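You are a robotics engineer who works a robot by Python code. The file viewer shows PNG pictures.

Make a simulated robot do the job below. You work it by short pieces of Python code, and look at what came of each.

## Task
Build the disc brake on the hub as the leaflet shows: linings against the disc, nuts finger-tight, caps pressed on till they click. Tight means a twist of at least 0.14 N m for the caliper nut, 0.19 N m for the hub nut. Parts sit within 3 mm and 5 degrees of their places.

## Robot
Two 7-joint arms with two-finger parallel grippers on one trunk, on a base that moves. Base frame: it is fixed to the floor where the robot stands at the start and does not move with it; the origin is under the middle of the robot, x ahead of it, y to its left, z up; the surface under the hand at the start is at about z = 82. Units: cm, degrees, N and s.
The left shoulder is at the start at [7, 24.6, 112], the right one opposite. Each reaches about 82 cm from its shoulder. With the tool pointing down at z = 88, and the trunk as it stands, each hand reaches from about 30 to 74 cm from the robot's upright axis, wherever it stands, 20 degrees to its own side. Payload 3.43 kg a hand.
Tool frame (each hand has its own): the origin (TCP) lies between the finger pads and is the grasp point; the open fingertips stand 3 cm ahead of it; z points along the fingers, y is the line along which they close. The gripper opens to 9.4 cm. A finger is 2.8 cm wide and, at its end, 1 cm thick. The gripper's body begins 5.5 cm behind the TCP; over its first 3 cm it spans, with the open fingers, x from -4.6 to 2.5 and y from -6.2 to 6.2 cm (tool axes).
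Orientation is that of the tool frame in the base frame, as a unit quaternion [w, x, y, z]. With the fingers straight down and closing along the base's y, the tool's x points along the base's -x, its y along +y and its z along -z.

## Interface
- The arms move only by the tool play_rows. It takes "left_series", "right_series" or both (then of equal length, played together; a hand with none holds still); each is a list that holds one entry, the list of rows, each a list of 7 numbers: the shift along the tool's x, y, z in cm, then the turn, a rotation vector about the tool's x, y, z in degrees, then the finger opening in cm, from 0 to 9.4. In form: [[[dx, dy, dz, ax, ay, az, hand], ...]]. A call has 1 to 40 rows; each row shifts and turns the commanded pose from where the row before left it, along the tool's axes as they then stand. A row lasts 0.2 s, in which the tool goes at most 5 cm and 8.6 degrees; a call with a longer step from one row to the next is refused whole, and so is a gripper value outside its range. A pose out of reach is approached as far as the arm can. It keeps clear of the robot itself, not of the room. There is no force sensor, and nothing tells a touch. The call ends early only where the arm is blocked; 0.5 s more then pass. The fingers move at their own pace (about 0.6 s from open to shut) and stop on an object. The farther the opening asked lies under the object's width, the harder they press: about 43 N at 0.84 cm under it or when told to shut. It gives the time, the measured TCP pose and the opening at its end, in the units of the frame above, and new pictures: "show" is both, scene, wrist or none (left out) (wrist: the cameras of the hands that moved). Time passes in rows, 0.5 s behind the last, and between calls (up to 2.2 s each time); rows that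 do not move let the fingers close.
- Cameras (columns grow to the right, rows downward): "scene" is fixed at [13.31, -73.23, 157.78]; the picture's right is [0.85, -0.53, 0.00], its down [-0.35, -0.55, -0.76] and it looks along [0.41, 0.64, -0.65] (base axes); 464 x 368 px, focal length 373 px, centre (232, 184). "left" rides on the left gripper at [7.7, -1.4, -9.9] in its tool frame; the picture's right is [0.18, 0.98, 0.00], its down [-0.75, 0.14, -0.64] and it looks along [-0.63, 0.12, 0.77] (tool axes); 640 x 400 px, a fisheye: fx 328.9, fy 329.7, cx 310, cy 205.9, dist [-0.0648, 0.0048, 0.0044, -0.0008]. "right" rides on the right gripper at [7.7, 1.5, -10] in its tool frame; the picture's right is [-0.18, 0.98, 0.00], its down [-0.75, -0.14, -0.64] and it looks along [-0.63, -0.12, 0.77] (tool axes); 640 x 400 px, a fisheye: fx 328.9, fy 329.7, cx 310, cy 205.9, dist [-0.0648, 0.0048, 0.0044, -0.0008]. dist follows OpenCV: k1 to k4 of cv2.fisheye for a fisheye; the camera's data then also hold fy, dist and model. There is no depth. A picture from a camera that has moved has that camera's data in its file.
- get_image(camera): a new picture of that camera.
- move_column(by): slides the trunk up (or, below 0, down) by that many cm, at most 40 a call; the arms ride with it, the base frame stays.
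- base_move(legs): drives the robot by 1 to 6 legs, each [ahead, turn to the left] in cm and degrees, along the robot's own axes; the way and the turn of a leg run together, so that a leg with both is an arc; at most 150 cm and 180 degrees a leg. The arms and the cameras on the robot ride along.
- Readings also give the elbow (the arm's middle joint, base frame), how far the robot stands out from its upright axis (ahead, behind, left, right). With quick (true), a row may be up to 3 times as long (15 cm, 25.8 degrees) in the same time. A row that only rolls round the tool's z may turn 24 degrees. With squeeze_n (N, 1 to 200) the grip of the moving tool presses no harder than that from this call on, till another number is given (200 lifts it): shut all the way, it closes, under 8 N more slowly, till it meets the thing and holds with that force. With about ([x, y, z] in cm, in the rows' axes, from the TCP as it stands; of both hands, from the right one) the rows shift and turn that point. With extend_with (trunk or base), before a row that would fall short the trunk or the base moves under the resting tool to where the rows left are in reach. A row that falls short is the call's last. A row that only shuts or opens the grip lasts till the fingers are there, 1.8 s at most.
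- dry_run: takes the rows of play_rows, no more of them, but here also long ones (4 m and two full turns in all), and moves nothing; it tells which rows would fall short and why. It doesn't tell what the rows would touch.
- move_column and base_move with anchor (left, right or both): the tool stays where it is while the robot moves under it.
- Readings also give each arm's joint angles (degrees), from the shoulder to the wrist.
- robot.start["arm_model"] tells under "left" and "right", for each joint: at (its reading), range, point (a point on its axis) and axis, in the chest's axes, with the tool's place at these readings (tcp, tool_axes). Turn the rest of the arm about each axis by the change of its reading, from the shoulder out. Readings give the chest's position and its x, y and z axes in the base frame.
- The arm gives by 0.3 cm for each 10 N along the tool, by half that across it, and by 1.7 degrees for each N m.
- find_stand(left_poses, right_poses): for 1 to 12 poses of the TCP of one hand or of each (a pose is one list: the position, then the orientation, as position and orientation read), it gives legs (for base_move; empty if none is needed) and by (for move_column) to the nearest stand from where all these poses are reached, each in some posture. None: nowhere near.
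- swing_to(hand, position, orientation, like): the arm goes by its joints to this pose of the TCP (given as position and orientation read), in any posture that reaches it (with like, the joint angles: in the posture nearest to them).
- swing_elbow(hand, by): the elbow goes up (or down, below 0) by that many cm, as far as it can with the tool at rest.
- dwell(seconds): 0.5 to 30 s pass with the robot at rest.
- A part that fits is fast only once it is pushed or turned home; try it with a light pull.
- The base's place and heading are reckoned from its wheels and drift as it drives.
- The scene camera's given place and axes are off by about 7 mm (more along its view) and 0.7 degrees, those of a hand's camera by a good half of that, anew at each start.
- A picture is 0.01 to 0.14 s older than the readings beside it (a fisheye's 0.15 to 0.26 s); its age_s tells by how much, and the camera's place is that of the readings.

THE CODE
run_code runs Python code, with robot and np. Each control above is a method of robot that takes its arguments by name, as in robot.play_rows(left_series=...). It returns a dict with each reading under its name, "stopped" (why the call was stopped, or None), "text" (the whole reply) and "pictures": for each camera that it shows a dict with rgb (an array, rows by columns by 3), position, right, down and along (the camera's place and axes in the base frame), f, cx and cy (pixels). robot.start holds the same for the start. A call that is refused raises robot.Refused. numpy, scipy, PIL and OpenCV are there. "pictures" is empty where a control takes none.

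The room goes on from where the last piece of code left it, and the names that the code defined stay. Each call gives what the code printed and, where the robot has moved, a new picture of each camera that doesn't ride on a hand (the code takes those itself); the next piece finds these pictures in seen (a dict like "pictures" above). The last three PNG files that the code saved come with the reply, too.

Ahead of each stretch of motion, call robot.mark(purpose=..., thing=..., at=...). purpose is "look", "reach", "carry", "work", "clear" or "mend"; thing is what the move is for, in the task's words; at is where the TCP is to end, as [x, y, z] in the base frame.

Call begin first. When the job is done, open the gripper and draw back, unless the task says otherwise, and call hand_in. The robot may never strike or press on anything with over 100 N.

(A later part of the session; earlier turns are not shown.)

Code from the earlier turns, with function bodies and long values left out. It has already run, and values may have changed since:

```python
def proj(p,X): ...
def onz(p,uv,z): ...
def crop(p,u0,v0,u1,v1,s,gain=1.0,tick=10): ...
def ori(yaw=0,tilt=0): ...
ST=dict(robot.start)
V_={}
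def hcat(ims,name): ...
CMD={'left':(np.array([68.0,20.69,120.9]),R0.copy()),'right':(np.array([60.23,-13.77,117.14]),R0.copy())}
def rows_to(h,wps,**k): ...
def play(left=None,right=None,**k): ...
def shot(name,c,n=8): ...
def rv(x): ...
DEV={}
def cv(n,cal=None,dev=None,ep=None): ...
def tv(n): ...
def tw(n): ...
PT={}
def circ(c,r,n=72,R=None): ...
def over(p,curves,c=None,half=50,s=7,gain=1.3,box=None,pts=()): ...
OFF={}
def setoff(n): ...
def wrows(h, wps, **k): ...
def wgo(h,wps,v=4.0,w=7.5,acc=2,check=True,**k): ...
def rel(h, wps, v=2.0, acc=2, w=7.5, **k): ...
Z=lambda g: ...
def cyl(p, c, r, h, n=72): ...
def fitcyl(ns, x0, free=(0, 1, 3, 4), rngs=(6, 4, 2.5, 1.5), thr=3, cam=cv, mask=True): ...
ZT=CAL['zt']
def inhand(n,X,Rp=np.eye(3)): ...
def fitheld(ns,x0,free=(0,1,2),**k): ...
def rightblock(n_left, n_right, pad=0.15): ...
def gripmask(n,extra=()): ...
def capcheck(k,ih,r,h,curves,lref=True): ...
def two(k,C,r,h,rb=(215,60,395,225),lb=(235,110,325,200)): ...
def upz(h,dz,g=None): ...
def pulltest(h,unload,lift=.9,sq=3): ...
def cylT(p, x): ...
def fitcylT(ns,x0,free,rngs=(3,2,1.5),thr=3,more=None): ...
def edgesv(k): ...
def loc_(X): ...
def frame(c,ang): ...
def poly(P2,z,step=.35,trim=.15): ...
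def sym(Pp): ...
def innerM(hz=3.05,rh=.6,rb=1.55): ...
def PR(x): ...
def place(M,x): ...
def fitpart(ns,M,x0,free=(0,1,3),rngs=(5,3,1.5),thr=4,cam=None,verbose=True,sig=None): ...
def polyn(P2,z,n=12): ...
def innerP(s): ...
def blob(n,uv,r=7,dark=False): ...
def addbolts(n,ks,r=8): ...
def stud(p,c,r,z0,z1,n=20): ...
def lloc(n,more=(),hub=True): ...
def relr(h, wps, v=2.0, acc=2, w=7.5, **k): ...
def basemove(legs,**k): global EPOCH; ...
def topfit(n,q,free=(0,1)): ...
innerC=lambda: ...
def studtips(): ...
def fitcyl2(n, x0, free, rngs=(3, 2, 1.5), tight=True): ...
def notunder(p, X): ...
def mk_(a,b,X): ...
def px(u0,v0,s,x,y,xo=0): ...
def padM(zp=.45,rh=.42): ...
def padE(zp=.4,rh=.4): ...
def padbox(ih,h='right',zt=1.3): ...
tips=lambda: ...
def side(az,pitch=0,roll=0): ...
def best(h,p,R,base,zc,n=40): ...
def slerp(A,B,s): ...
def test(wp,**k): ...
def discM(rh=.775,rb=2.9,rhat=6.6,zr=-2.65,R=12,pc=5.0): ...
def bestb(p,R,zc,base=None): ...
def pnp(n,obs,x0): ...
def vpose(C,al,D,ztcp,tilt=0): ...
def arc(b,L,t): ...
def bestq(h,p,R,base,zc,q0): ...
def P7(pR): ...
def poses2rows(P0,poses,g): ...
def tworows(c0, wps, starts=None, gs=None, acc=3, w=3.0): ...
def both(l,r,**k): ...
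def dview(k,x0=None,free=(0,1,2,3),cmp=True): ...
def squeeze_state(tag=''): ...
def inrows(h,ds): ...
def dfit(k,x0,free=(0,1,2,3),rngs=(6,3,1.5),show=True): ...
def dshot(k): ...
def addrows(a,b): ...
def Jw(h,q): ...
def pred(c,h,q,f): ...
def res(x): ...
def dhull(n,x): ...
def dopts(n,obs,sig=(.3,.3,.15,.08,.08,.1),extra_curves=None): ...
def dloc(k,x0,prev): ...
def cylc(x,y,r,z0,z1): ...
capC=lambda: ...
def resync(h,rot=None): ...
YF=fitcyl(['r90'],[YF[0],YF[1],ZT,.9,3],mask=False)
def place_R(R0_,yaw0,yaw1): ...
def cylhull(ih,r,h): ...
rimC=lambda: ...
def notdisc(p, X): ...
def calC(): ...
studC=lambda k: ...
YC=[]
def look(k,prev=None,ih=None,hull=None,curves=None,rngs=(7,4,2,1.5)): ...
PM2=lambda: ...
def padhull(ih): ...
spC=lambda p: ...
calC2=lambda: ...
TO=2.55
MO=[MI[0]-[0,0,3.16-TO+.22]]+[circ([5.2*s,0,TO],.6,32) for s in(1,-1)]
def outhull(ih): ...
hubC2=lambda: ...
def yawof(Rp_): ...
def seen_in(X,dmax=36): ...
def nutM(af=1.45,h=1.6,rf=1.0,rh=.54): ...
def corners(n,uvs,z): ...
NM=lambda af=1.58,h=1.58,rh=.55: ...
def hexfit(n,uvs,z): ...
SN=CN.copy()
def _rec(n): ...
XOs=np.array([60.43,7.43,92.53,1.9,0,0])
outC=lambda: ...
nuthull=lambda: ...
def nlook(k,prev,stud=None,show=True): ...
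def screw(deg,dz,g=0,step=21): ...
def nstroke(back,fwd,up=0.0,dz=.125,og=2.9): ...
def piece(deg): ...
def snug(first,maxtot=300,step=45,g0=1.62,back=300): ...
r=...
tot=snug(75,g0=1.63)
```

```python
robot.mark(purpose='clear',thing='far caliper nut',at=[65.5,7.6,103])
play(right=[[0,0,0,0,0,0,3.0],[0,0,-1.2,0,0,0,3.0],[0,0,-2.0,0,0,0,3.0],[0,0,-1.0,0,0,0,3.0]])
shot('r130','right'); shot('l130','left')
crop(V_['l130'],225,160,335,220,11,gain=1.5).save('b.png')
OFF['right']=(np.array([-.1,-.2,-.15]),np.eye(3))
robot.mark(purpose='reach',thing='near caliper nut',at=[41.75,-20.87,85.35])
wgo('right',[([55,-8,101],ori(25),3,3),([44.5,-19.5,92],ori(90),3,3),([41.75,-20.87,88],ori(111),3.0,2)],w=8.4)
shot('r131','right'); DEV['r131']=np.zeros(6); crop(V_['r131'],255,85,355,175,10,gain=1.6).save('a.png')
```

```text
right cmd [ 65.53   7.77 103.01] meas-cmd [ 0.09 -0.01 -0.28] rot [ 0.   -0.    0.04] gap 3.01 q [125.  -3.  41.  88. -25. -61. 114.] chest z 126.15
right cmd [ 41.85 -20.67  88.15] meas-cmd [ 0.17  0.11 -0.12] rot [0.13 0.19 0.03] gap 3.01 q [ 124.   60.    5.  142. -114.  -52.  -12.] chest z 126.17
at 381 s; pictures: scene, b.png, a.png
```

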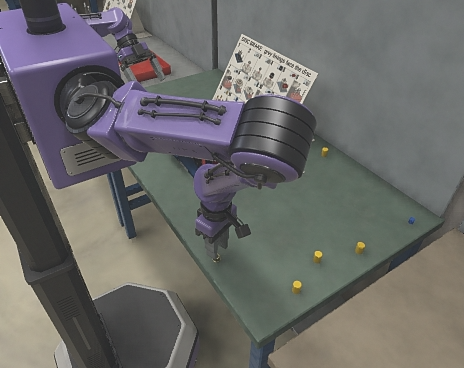

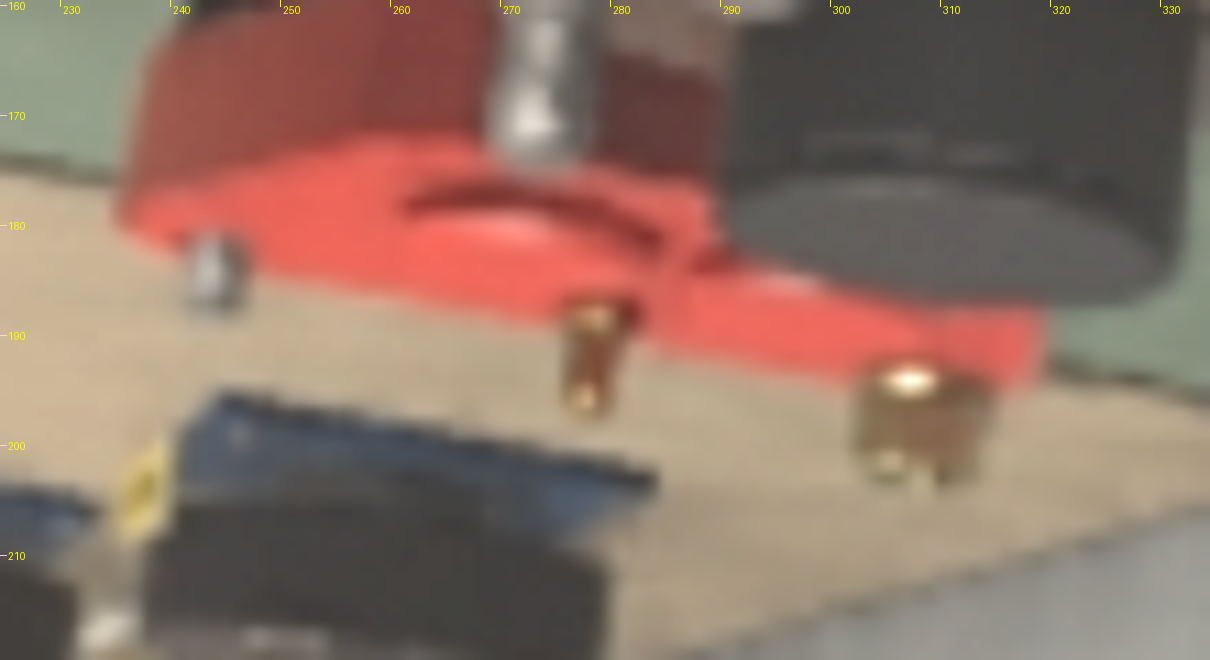

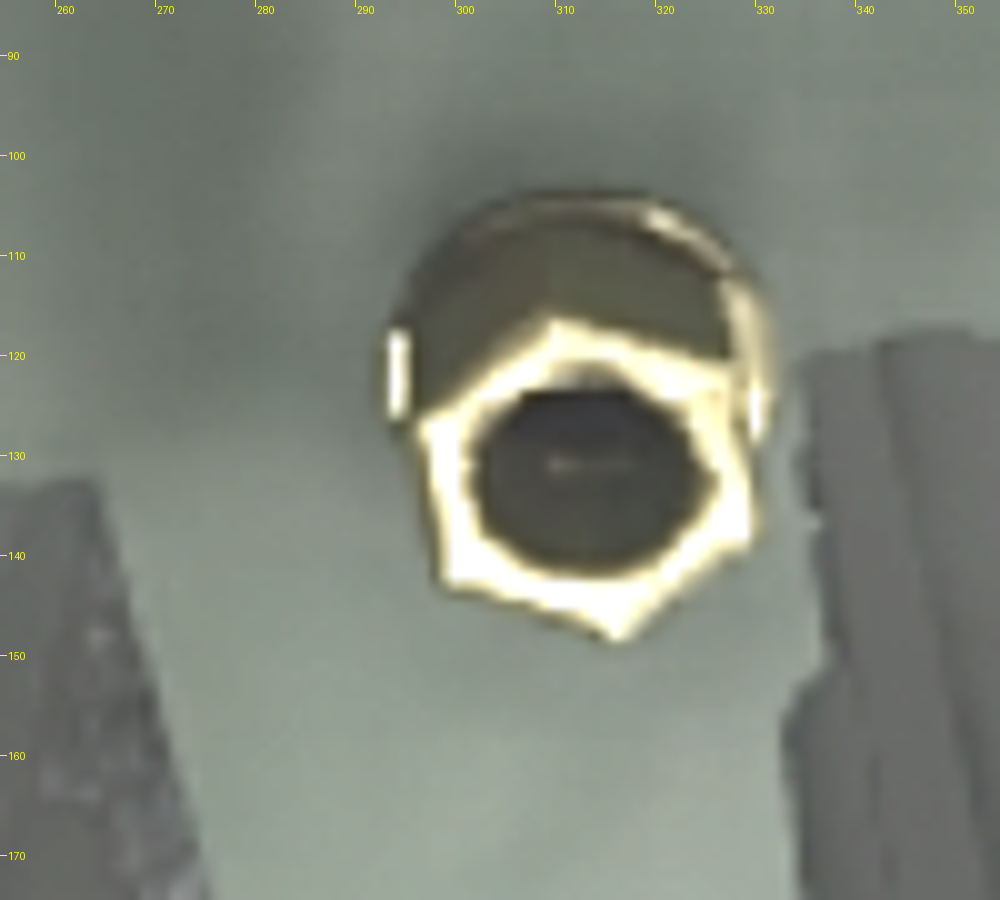

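```python
t,R=tw('r131'); zt=t[2]-ZT-1.58; print(t,zt)
c=hexfit('r131',[(309.7,115.7),(327.5,120.7),(330.3,139),(316.3,149),(298.7,143),(296.2,126.8)],zt)
d=R@[c[0]-.03,c[1],0]; dz=-(t[2]-85.45)
rel('right',[(d+[0,0,-1],3.0,1.0),(d+[0,0,dz],3.0,.9)])
shot('r132','right'); DEV['r132']=np.zeros(6); print(tw('r132')[0])
play(right=[[0,0,0,0,0,0,0]],squeeze_n=25)
shot('r133','right'); DEV['r133']=np.zeros(6)
hcat([crop(V_[n],265,115,345,195,8,gain=1.6) for n in('r132','r133')],'a.png')
```

```text
[ 41.85 -20.76  88.  ] 4.488727221242483
r131 centre [0.15 0.46 4.49] R 0.94 ang 0.5
right cmd [ 41.46 -20.95  85.6 ] meas-cmd [ 0.15  0.2  -0.1 ] rot [ 0.06  0.09 -0.06] gap 3.01 q [ 115.   60.    9.  138. -120.  -51.  -10.] chest z 126.17
[ 41.47 -21.04  85.42]
right cmd [ 41.46 -20.95  85.6 ] meas-cmd [ 0.16  0.2  -0.12] rot [ 0.06  0.09 -0.06] gap 1.63 q [ 115.   60.    9.  138. -120.  -51.  -10.] chest z 126.17
at 383 s; pictures: scene, a.png
```

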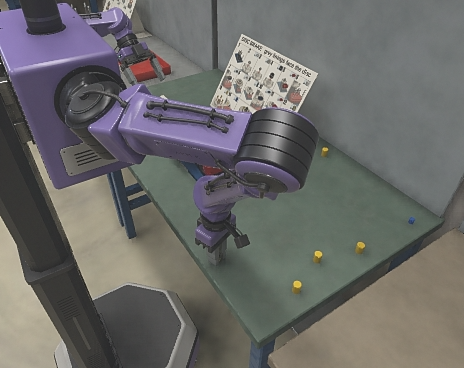

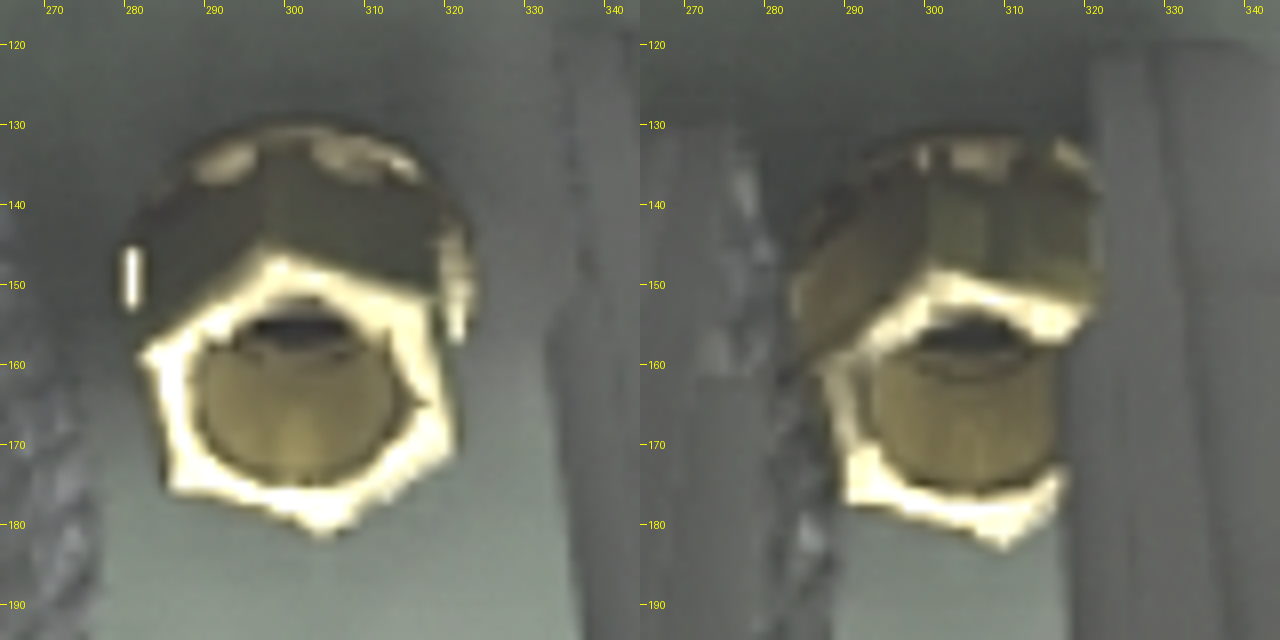

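```python
c=onz(tv('r133'),np.array([305.5,165.5]),1.95); print(c)
IHN=(np.array([c[0],c[1],3.4]),None)
t0,R0_=tw('r133'); setoff('r133'); OFF['right']=(np.array([-.1,-.15,-.1]),np.eye(3))
p0=CMD['right'][0]+OFF['right'][0]
for yw in(280,270,262,255):
    Rt=ori(yw); tp=SN+[0,0,.6]-Rt@IHN[0]
    wp=[(p0+[.3,0,2.2],ori(111),0,1.5),([47,-14,94],ori(165),0,3),([53.5,1,101],ori(235),0,3),(tp+[0,-.5,1.2],Rt,0,3),(tp,Rt,0,1)]
    rows=wrows('right',wp,w=8.4,acc=2); t=robot.dry_run(right_series=[rows])['text']; print(yw,t[:150])
    if 'every row' in t: break
robot.mark(purpose='carry',thing='near caliper nut',at=[SN[0],SN[1],99.3])
play(right=rows); print(ST["right joints allow a turn about the tool's z of"])
outC=lambda:place(MO,XOs)[:1]+[circ(PT[k],.48,20) for k in('w_fr','w_nr')]+place([circ([s*1.88,4.4,TO+.02],1.72,40) for s in(1,-1)],XOs)[:0]
DEV['r0z']=np.zeros(6)
t,R=nlook(134,'0z',SN,show=False)
over(cv('r134'),outC()+rimC()+[circ([*SN[:2],95.08],.6,24)],box=(240,0,560,200),s=4,gain=1.5).save('a.png')
u,v=proj(cv('l134'),SN).round().astype(int)
hcat([over(cv('r134'),[circ(SN,.36,24),circ([*SN[:2],95.08],.6,24),circ(t+R@[*c[:2],1.95],.57,24)],box=(270,105,340,190),s=9,gain=1.8),crop(V_['l134'],u-22,v-18,u+22,v+27,16,gain=1.6)],'b.png')
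```

```text
[-0.09  0.04  1.95]
r133 tool [ 41.47 -21.04  85.39] [111.06   0.1    0.1 ] off [ 0.01 -0.09 -0.21] [0.06 0.13 0.06]
280 every row is in reach
right cmd [ 55.29   7.52 100.15] meas-cmd [ 0.17  0.02 -0.24] rot [-0.16 -0.01 -0.34] gap 1.62 q [ 109.   14.   61.  110.  -59.  -72. -171.] chest z 126.14
[200.0, -10.0]
r134 tool [ 55.41   7.29 100.04] [-80.19   0.05   0.08] dev [ 0.16 -0.01  0.11 -0.   -0.01 -0.02] n 75 mad 0.42 | tool-cmd [ 0.11 -0.23 -0.11] [-0.04 -0.09 -0.19]
nut bottom if unshifted [55.47  7.2  96.64] stud in hand [ 0.03 -0.16  3.99]
at 388 s; pictures: scene, a.png, b.png
```

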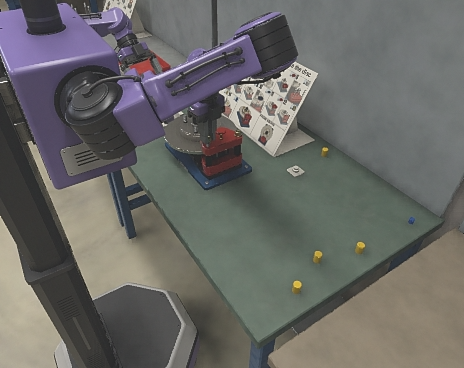

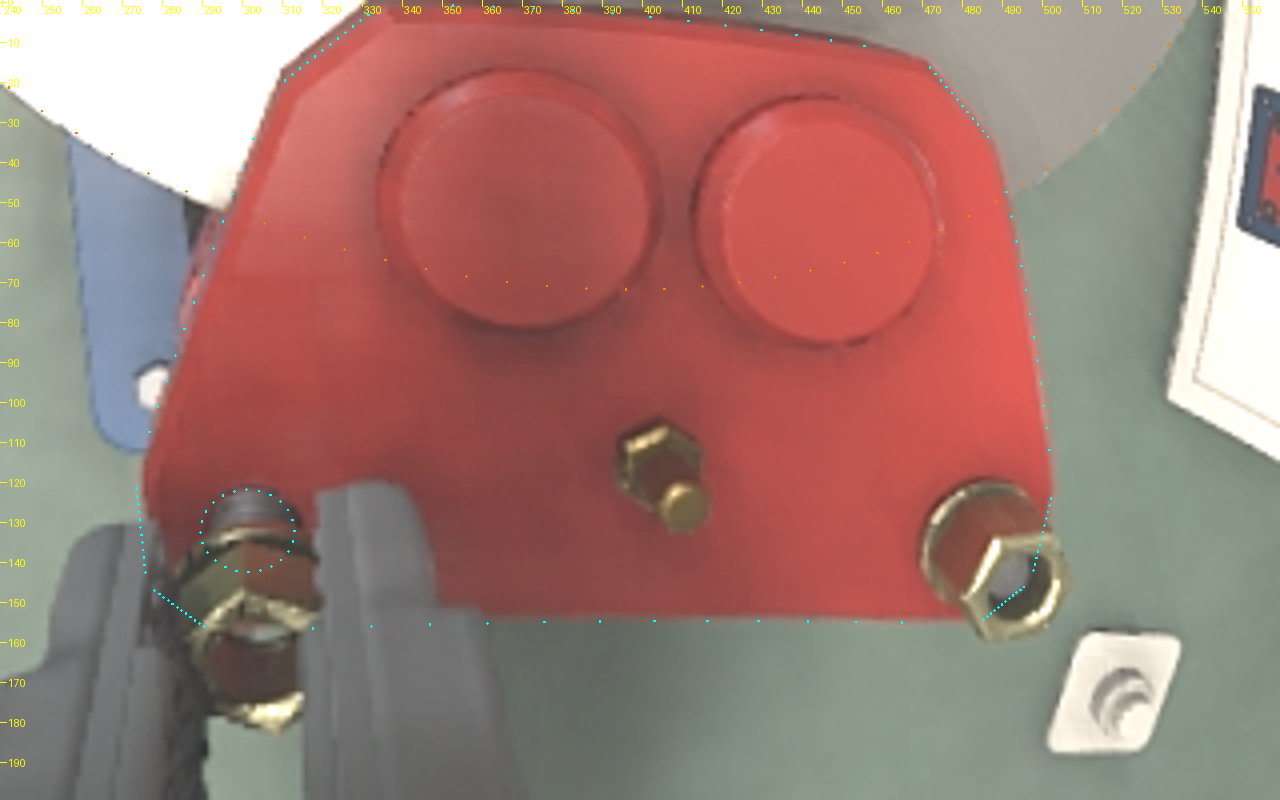

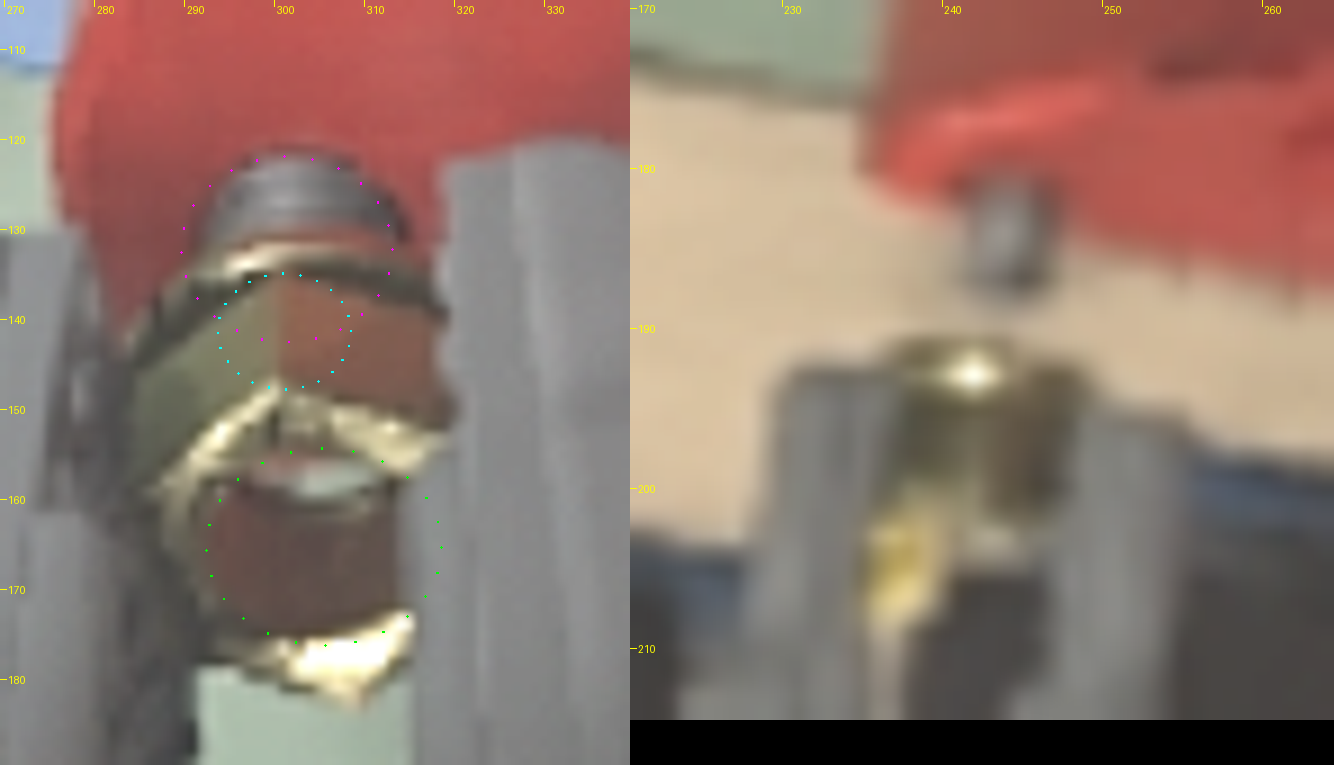

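```python
import inspect
t,R=nlook(135,134,SN)
print(t+R@np.array([-.09,-.02,3.4]))
```

```text
r135 tool [ 55.41   7.27 100.03] [-80.2    0.06   0.08] dev [ 0.17 -0.02  0.1  -0.01 -0.01 -0.03] n 64 mad 0.35 | tool-cmd [ 0.12 -0.25 -0.12] [-0.04 -0.09 -0.2 ]
nut bottom if unshifted [55.47  7.19 96.64] stud in hand [ 0.05 -0.16  3.98]
[55.41  7.18 96.64]
at 388 s; pictures: a.png
```

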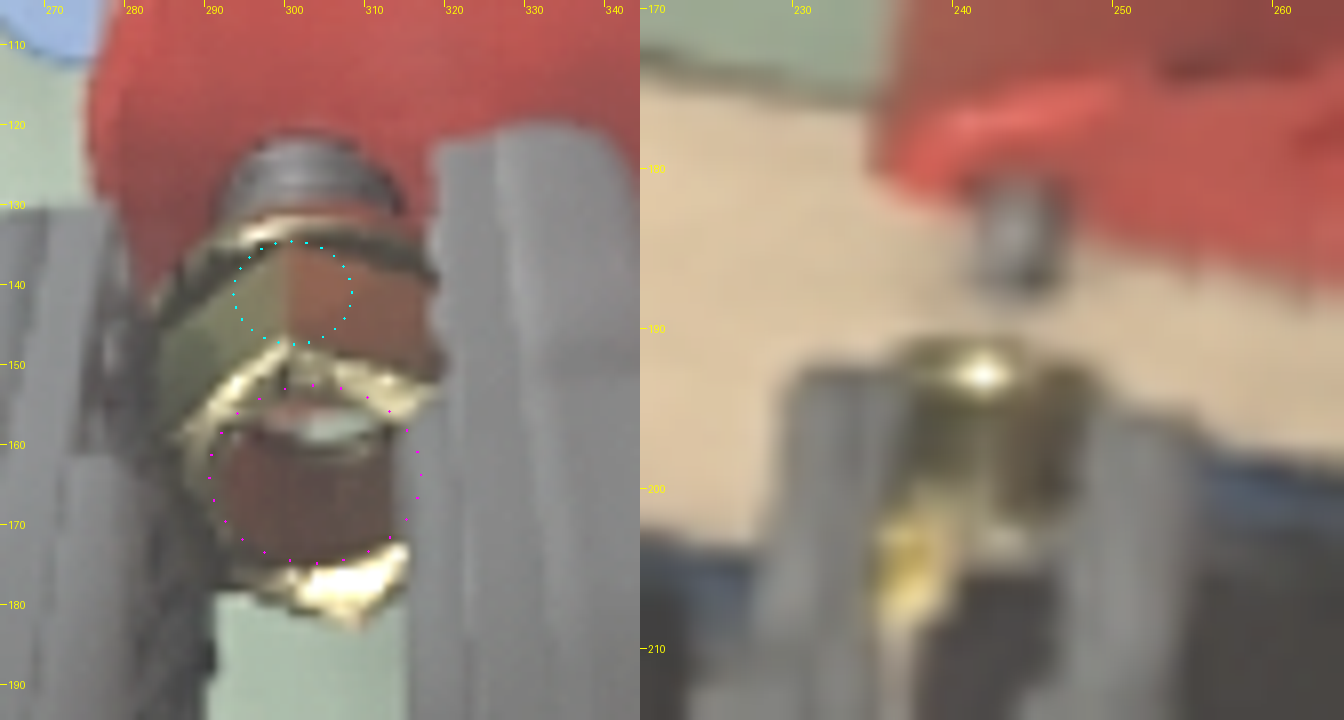

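```python
p=cv('r135'); pl=cv('l135')
ax=np.array([t+R@[-.09,-.02,z] for z in np.linspace(1.8,5,17)])
fl=circ(t+R@[-.09,-.02,3.3],1.0,40)
st=np.vstack([circ(SN+[0,0,-dz],.5,30) for dz in (0.15,.95)])
u,v=proj(pl,SN).round().astype(int)
hcat([over(p,[ax,fl,st],box=(270,105,335,190),s=10,gain=1.8),over(pl,[ax,fl,st],box=(u-18,v-16,u+18,v+24),s=20,gain=1.6)],'a.png')
```

```text
at 388 s; pictures: a.png
```

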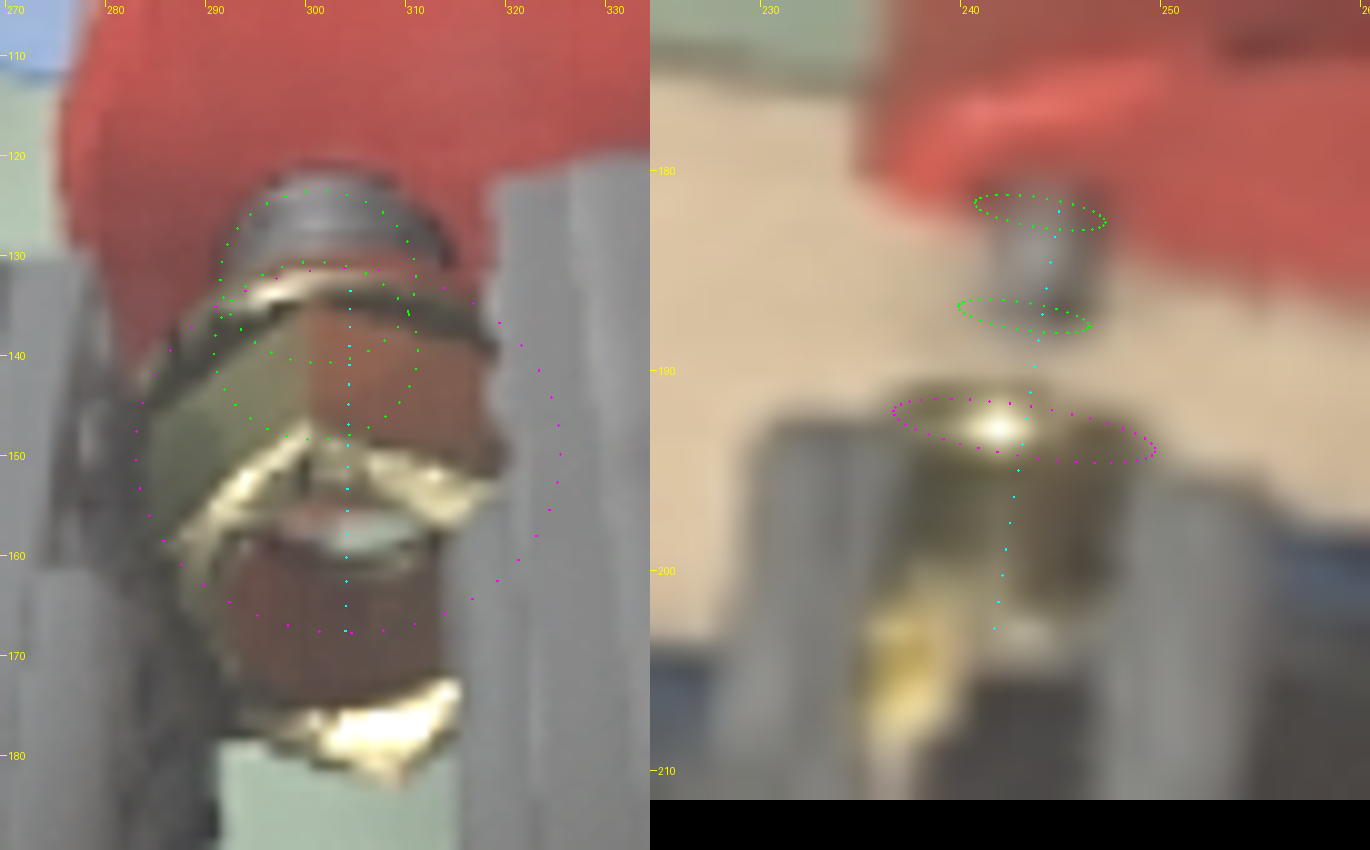

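```python
robot.mark(purpose='carry',thing='near caliper nut',at=[55.25,7.3,99.1])
r=rel('right',[((-.06,.08,-.2),0,.6),((-.06,.08,-.95),0,.4)])
t,R=nlook(136,135,SN)
print(robot.dry_run(right_series=[[[0,0,.15,0,0,0,0]]+screw(356,.15)])['text'][:600])
```

```text
right cmd [55.23  7.6  99.2 ] meas-cmd [ 0.1  -0.15 -0.12] rot [-0.07 -0.09 -0.43] gap 1.62 q [ 109.   13.   60.  109.  -60.  -72. -171.] chest z 126.14
r136 tool [55.42  7.27 99.03] [-80.32   0.03   0.13] dev [ 0.31  0.08 -0.03  0.01  0.    0.  ] n 56 mad 0.42 | tool-cmd [ 0.18 -0.33 -0.17] [-0.01 -0.13 -0.32]
nut bottom if unshifted [55.48  7.19 95.63] stud in hand [ 0.05 -0.17  2.98]
every row is in reach
at 389 s; pictures: scene, a.png
```

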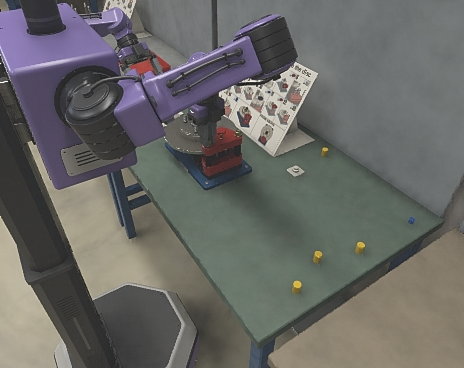

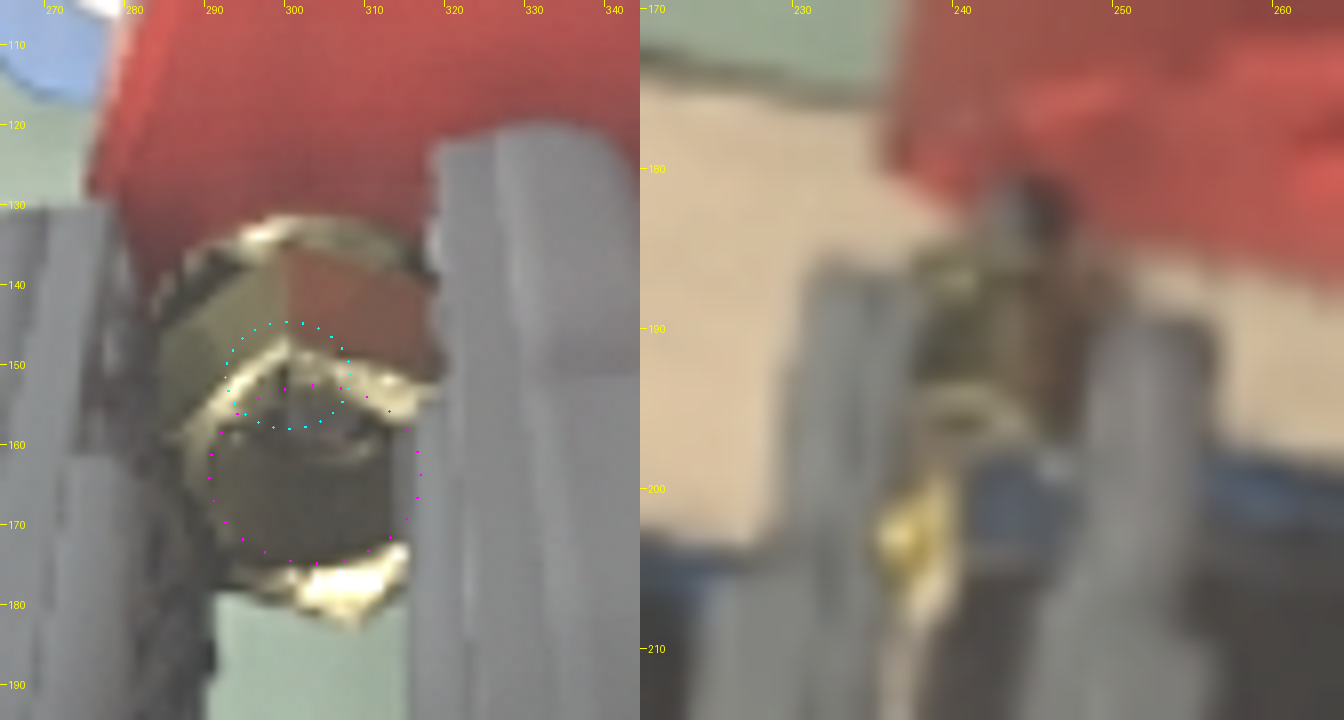

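```python
robot.mark(purpose='work',thing='near caliper nut',at=[55.25,7.3,98.8])
r=play(right=[[0,0,.2,0,0,0,0]]+screw(356,.15))
t,R=nlook(137,136,SN)
```

```text
right cmd [55.23  7.6  98.85] meas-cmd [ 0.24 -0.12  0.06] rot [-0.02  0.16 -0.19] gap 1.62 q [138. -15.  36. 109. -17. -37. 145.] chest z 126.18
r137 tool [55.41  7.27 98.8 ] [-76.05   0.01  -0.07] dev [ 0.16  0.01 -0.1   0.    0.01  0.02] n 53 mad 0.58 | tool-cmd [ 0.18 -0.33 -0.05] [-0.03  0.06 -0.05]
nut bottom if unshifted [55.47  7.19 95.4 ] stud in hand [ 0.06 -0.15  2.75]
at 394 s; pictures: scene, a.png
```

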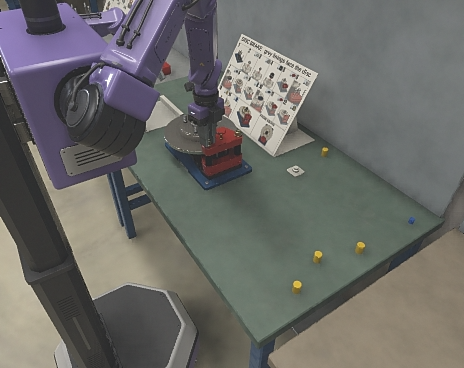

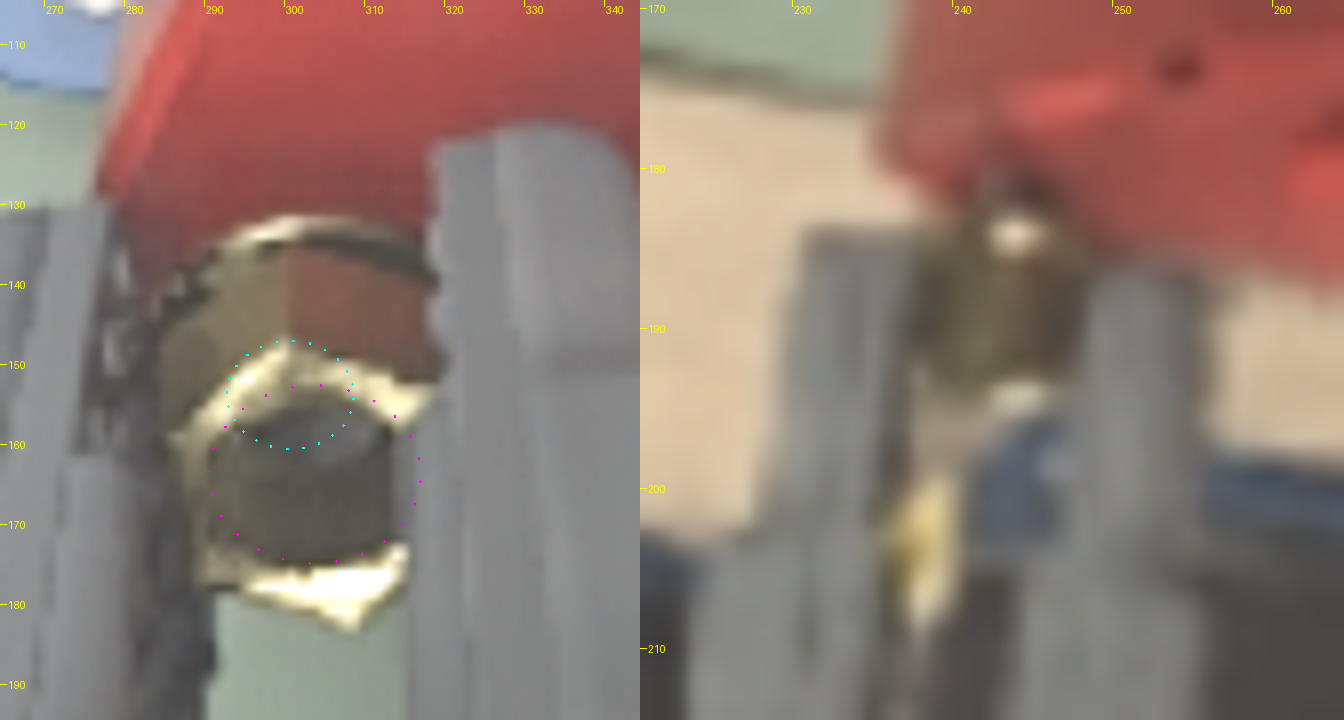

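```python
r=nstroke(300,300,up=.25)
print(ST['right_finger_gap'])
if ST['right_finger_gap']<1.69 and not r['stopped']:
    r=nstroke(300,300)
t,R=nlook(138,137,SN)
```

```text
right cmd [55.23  7.6  98.97] meas-cmd [ 0.08 -0.06 -0.17] rot [-0.16 -0.02  0.13] gap 1.62 q [137. -14.  36. 109. -20. -37. 147.] chest z 126.27
1.62
right cmd [55.23  7.6  98.85] meas-cmd [ 0.06 -0.11 -0.11] rot [-0.18  0.14  0.38] gap 1.63 q [137. -14.  36. 109. -20. -37. 147.] chest z 126.25
r138 tool [55.26  7.32 98.72] [-75.55  -0.01  -0.2 ] dev [ 0.17  0.08  0.06  0.   -0.    0.  ] n 45 mad 0.52 | tool-cmd [ 0.03 -0.28 -0.13] [-0.04  0.2   0.45]
nut bottom if unshifted [55.31  7.24 95.32] stud in hand [-0.03 -0.01  2.67]
at 410 s; pictures: scene, a.png
```

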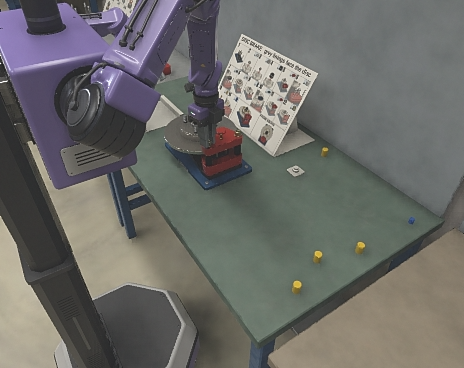

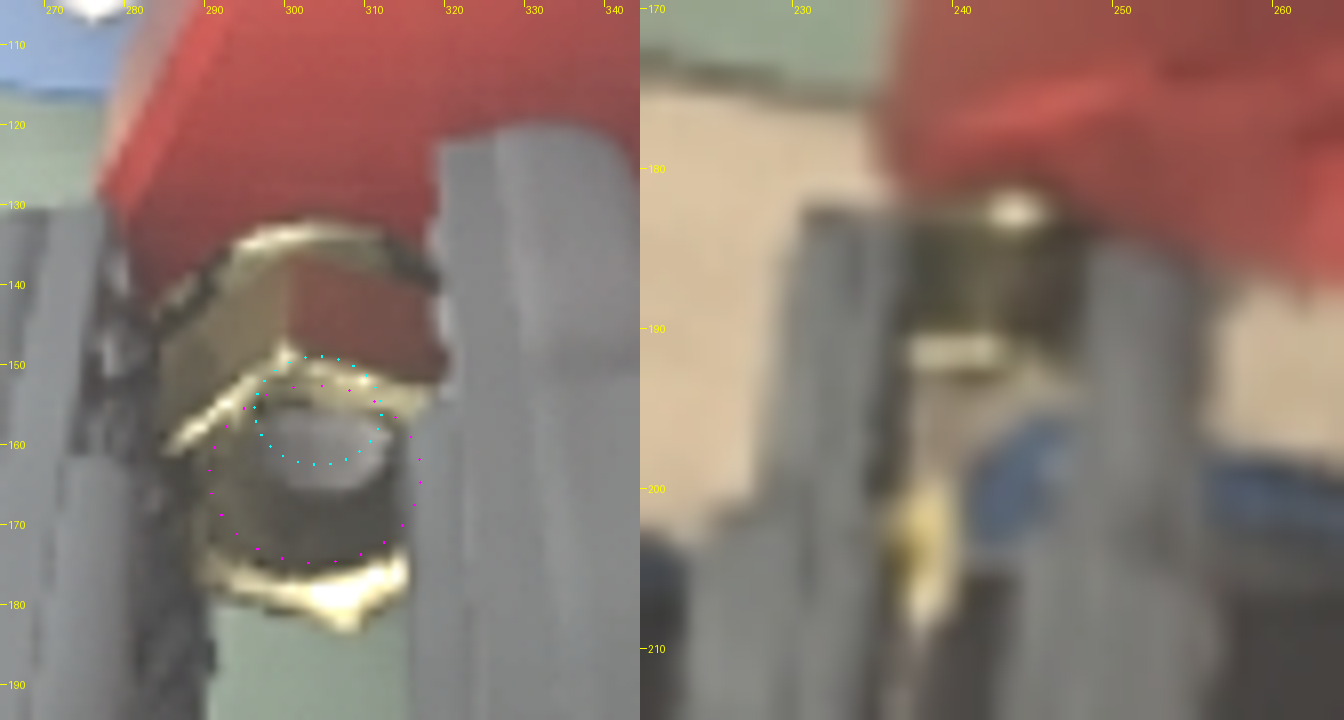

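```python
tot=snug(120,g0=1.63)
t,R=nlook(139,138,SN)
```

```text
right cmd [55.23  7.6  98.8 ] meas-cmd [ 0.09 -0.37 -0.12] rot [-0.48 -0.06  0.29] gap 1.62 q [109.  13.  59. 109. -60. -71.   4.] chest z 126.1
right cmd [55.23  7.6  98.78] meas-cmd [ 0.03 -0.32 -0.28] rot [-0.31  0.09  0.33] gap 1.62 q [115.   8.  54. 109. -56. -63.  45.] chest z 126.22
right cmd [55.23  7.6  98.76] meas-cmd [-0.06 -0.21 -0.25] rot [-0.27  0.31  0.25] gap 1.62 q [122.   3.  48. 109. -49. -54.  83.] chest z 126.22
right cmd [55.23  7.6  98.74] meas-cmd [-0.07 -0.12 -0.18] rot [-0.19  0.17  0.15] gap 1.62 q [129.  -5.  42. 109. -39. -45. 118.] chest z 126.21
right cmd [55.23  7.6  98.72] meas-cmd [ 0.05 -0.09 -0.21] rot [ 0.21  0.27 -0.03] gap 1.62 q [136. -13.  36. 109. -22. -37. 149.] chest z 126.21
turned 300
r139 tool [55.39  7.38 98.31] [-75.99  -0.3   -0.16] dev [ 0.23  0.11 -0.23  0.    0.01  0.04] n 58 mad 0.37 | tool-cmd [ 0.15 -0.22 -0.42] [0.25 0.23 0.01]
nut bottom if unshifted [55.43  7.32 94.91] stud in hand [-0.07 -0.15  2.26]
at 422 s; pictures: scene, a.png
```

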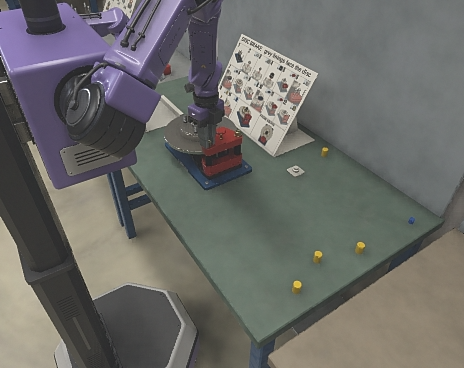

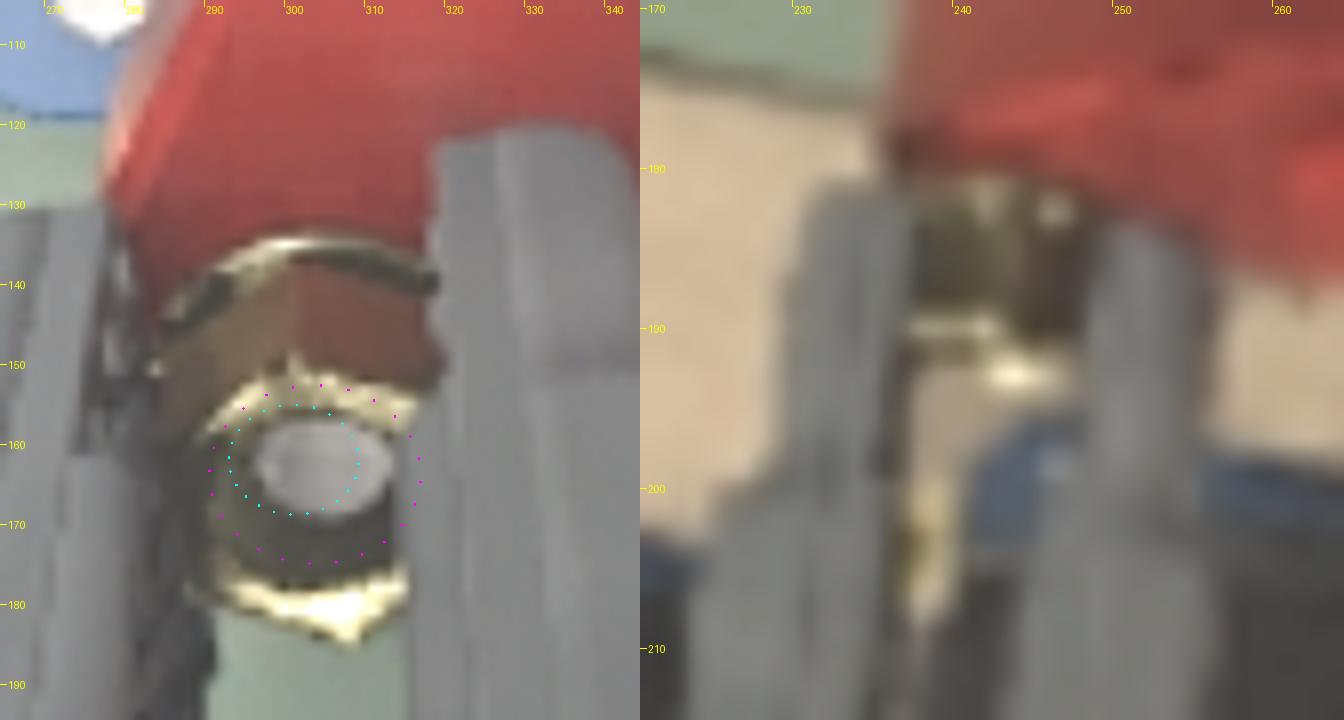

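```python
r=nstroke(300,105,up=.25,dz=.04); tot=105
while ST['right_finger_gap']<1.68 and tot+40<=305 and not r['stopped']:
    r=piece(40); tot+=40
print(tot)
t,R=nlook(140,139,SN)
```

```text
right cmd [55.23  7.6  98.93] meas-cmd [ 0.06 -0.33 -0.26] rot [-0.43 -0.28  0.33] gap 1.62 q [106.  14.  62. 109. -62. -74.  -9.] chest z 126.21
right cmd [55.23  7.6  98.92] meas-cmd [ 0.07 -0.29 -0.33] rot [-0.34 -0.13  0.13] gap 1.62 q [112.  11.  57. 109. -58. -68.  28.] chest z 126.18
right cmd [55.23  7.6  98.9 ] meas-cmd [ 0.05 -0.22 -0.19] rot [-0.36 -0.01  0.52] gap 1.62 q [118.   6.  52. 109. -54. -60.  62.] chest z 126.16
right cmd [55.23  7.6  98.88] meas-cmd [ 0.15 -0.22 -0.26] rot [-0.12 -0.11  0.66] gap 1.81 q [124.   1.  46. 109. -47. -52.  96.] chest z 126.17
225
r140 tool [55.33  7.28 98.72] [-0.11  0.07 -0.1 ] dev [ 0.06  0.11  0.11 -0.02  0.02  0.09] n 82 mad 0.34 | tool-cmd [ 0.1  -0.33 -0.17] [-0.1  -0.07  0.89]
nut bottom if unshifted [55.42  7.31 95.32] stud in hand [0.08 0.02 2.67]
at 431 s; pictures: scene, a.png
```

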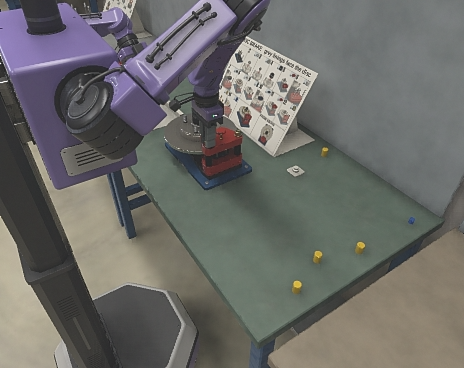

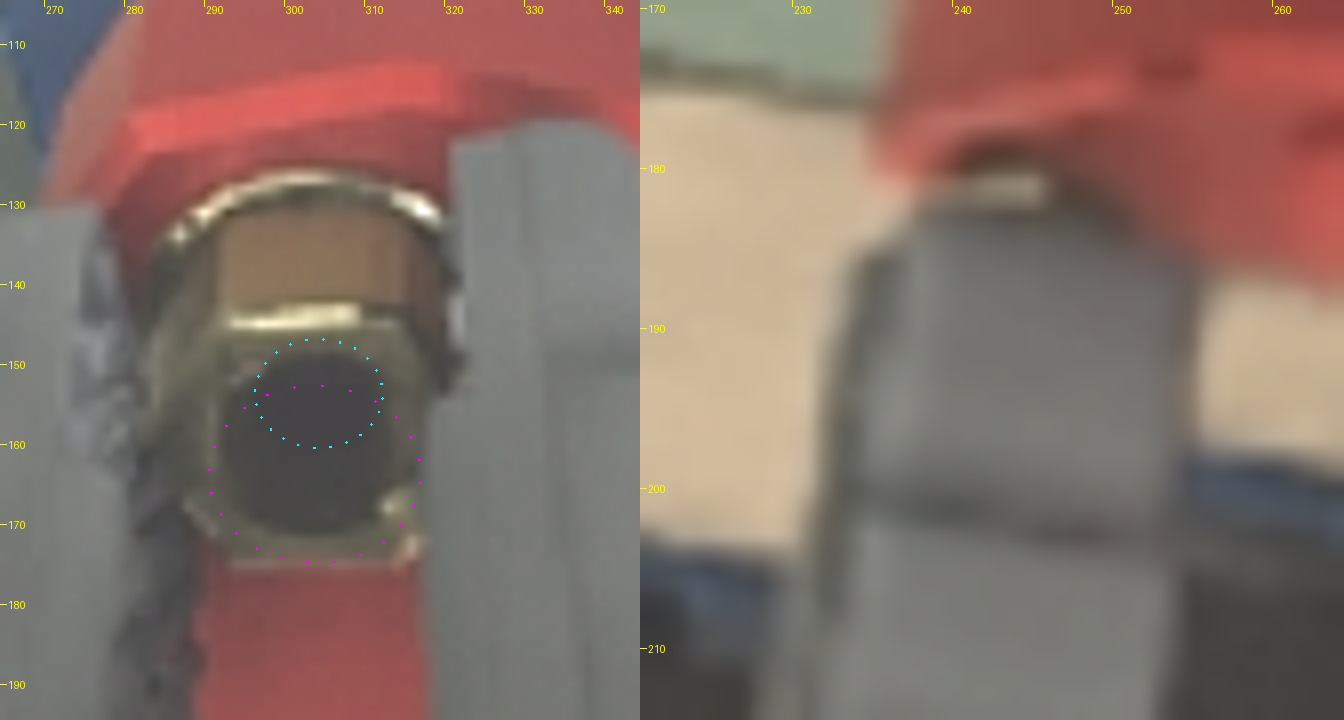

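```python
print(YC,YF)
for k,yaw in (('w_fl',46),('w_fr',-44),('w_nl',-44),('w_nr',46)):
    P=np.array(PT[k],float)
    wp=[((55.3,7.3,104),None,3.0),((P[0],P[1],103),ori(yaw,0),3.0),((P[0],P[1],96.3),ori(yaw,0),3.0)]
    rows=wrows('right',wp)
    print(k,P,len(rows),robot.dry_run(right_series=[rows])['text'][:300])
```

```text
[array([ 52.82, -38.56,  81.93,   0.94,   2.56]), array([ 62.96, -34.44,  81.93,   0.94,   2.55]), array([ 74.18, -37.91,  81.93,   0.94,   2.63])] [95.39 -1.35 81.93  0.94  2.56]
w_fl [63.53 25.1  95.91] 13 every row is in reach
w_fr [63.65 18.03 95.87] 12 every row is in reach
w_nl [56.43 24.89 95.98] 12 every row is in reach
w_nr [56.6  17.85 95.9 ] 13 every row is in reach
at 431 s; pictures: scene
```

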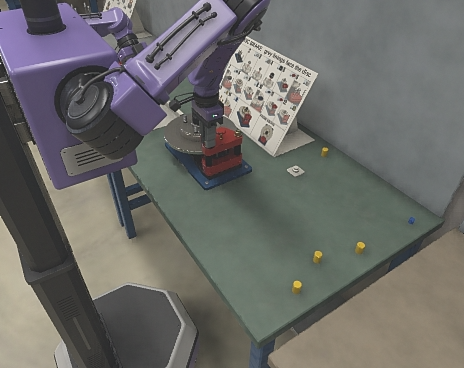

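```python
robot.mark(purpose='clear',thing='near caliper nut',at=[55.3,7.3,101.5])
p,R=CMD['right']
r=play(right=[[0,0,0,0,0,0,3.0]]+rows_to('right',[(p+[0,0,3.0],R,3.2,2.0)],acc=1) if False else [[0,0,0,0,0,0,3.0],[0,0,-.8,0,0,0,3.0],[0,0,-1.6,0,0,0,3.2]],squeeze_n=200)
c=YC[1]
robot.mark(purpose='reach',thing='yellow cap',at=[c[0],c[1],85.7])
r=wgo('right',[((56,3,103.5),None,3.6),((c[0]-.5,c[1]+4,95),ori(0,0),4.2),((c[0],c[1],89.5),ori(0,0),4.2,2.5)])
shot('r141','right'); DEV['r141']=np.zeros(6)
x=fitcyl(['r141'],YC[1],free=(0,1)); x2=fitcyl(['r141'],x,free=(0,1,2)); 
p=cv('r141'); print(tw('r141')[0])
hcat([over(p,[cyl(p,x[:3],x[3],x[4])],x[:3]+[0,0,1],half=45,s=8)],'a.png')
```

```text
right cmd [ 55.23   7.6  101.28] meas-cmd [ 0.1   0.08 -0.07] rot [-0.   -0.23 -0.03] gap 3.21 q [127.   2.  48. 110. -44. -54.  95.] chest z 126.27
right cmd [ 63.06 -34.29  89.6 ] meas-cmd [ 0.16 -0.16 -0.25] rot [0.11 0.   0.11] gap 4.15 q [118.  57.  20.  96. -61. -52.  37.] chest z 126.25
cyl [ 62.92 -34.68  81.93   0.94   2.55] n 66 mad 0.33
cyl [ 63.05 -34.7   81.62   0.94   2.55] n 79 mad 0.3
[ 63.12 -34.63  89.35]
at 436 s; pictures: scene, a.png
```

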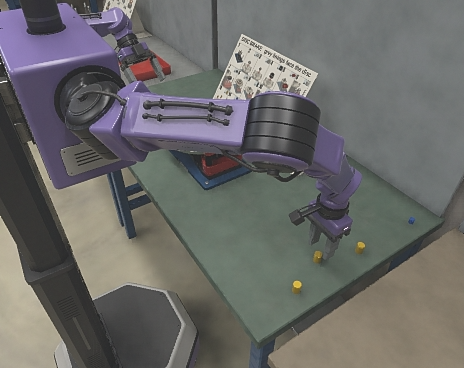

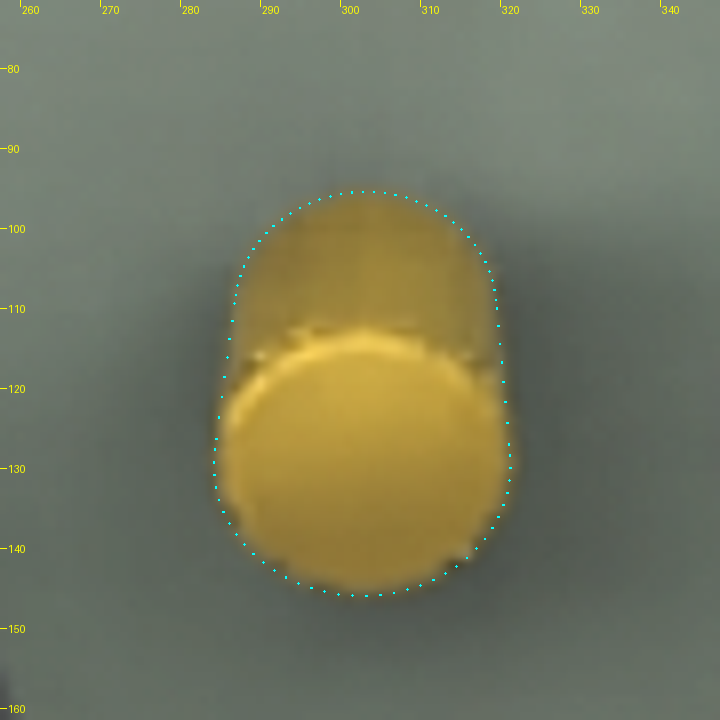

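```python
t=tw('r141')[0]; d=np.array([x[0]+.03,x[1],85.72])-t
p,R=CMD['right']
rows=rows_to('right',[(p+d,R,3.0,1.8)],acc=2)+Z(0)
r=play(right=rows)
shot('r142','right'); DEV['r142']=np.zeros(6)
y=fitcyl(['r142'],[x[0],x[1],81.93,.94,2.55],free=(0,1),mask=False); y2=fitcyl(['r142'],y,free=(0,1,2),mask=False)
p=cv('r142'); print(tw('r142')[0],inhand('r142',y[:3])[0],inhand('r142',y2[:3])[0])
hcat([over(p,[cyl(p,y[:3],y[3],y[4])],y[:3]+[0,0,1],half=45,s=8)],'a.png')
```

```text
right cmd [ 62.88 -34.34  85.97] meas-cmd [ 0.09  0.11 -0.31] rot [0.11 0.   0.11] gap 1.82 q [111.  54.  22.  93. -62. -46.  36.] chest z 126.25
cyl [ 63.01 -34.56  81.93   0.94   2.55] n 62 mad 0.35
cyl [ 62.96 -34.53  82.03   0.94   2.55] n 62 mad 0.42
[ 62.91 -34.53  85.63] [-0.1  -0.03  3.7 ] [-0.05 -0.01  3.6 ]
at 438 s; pictures: scene, a.png
```

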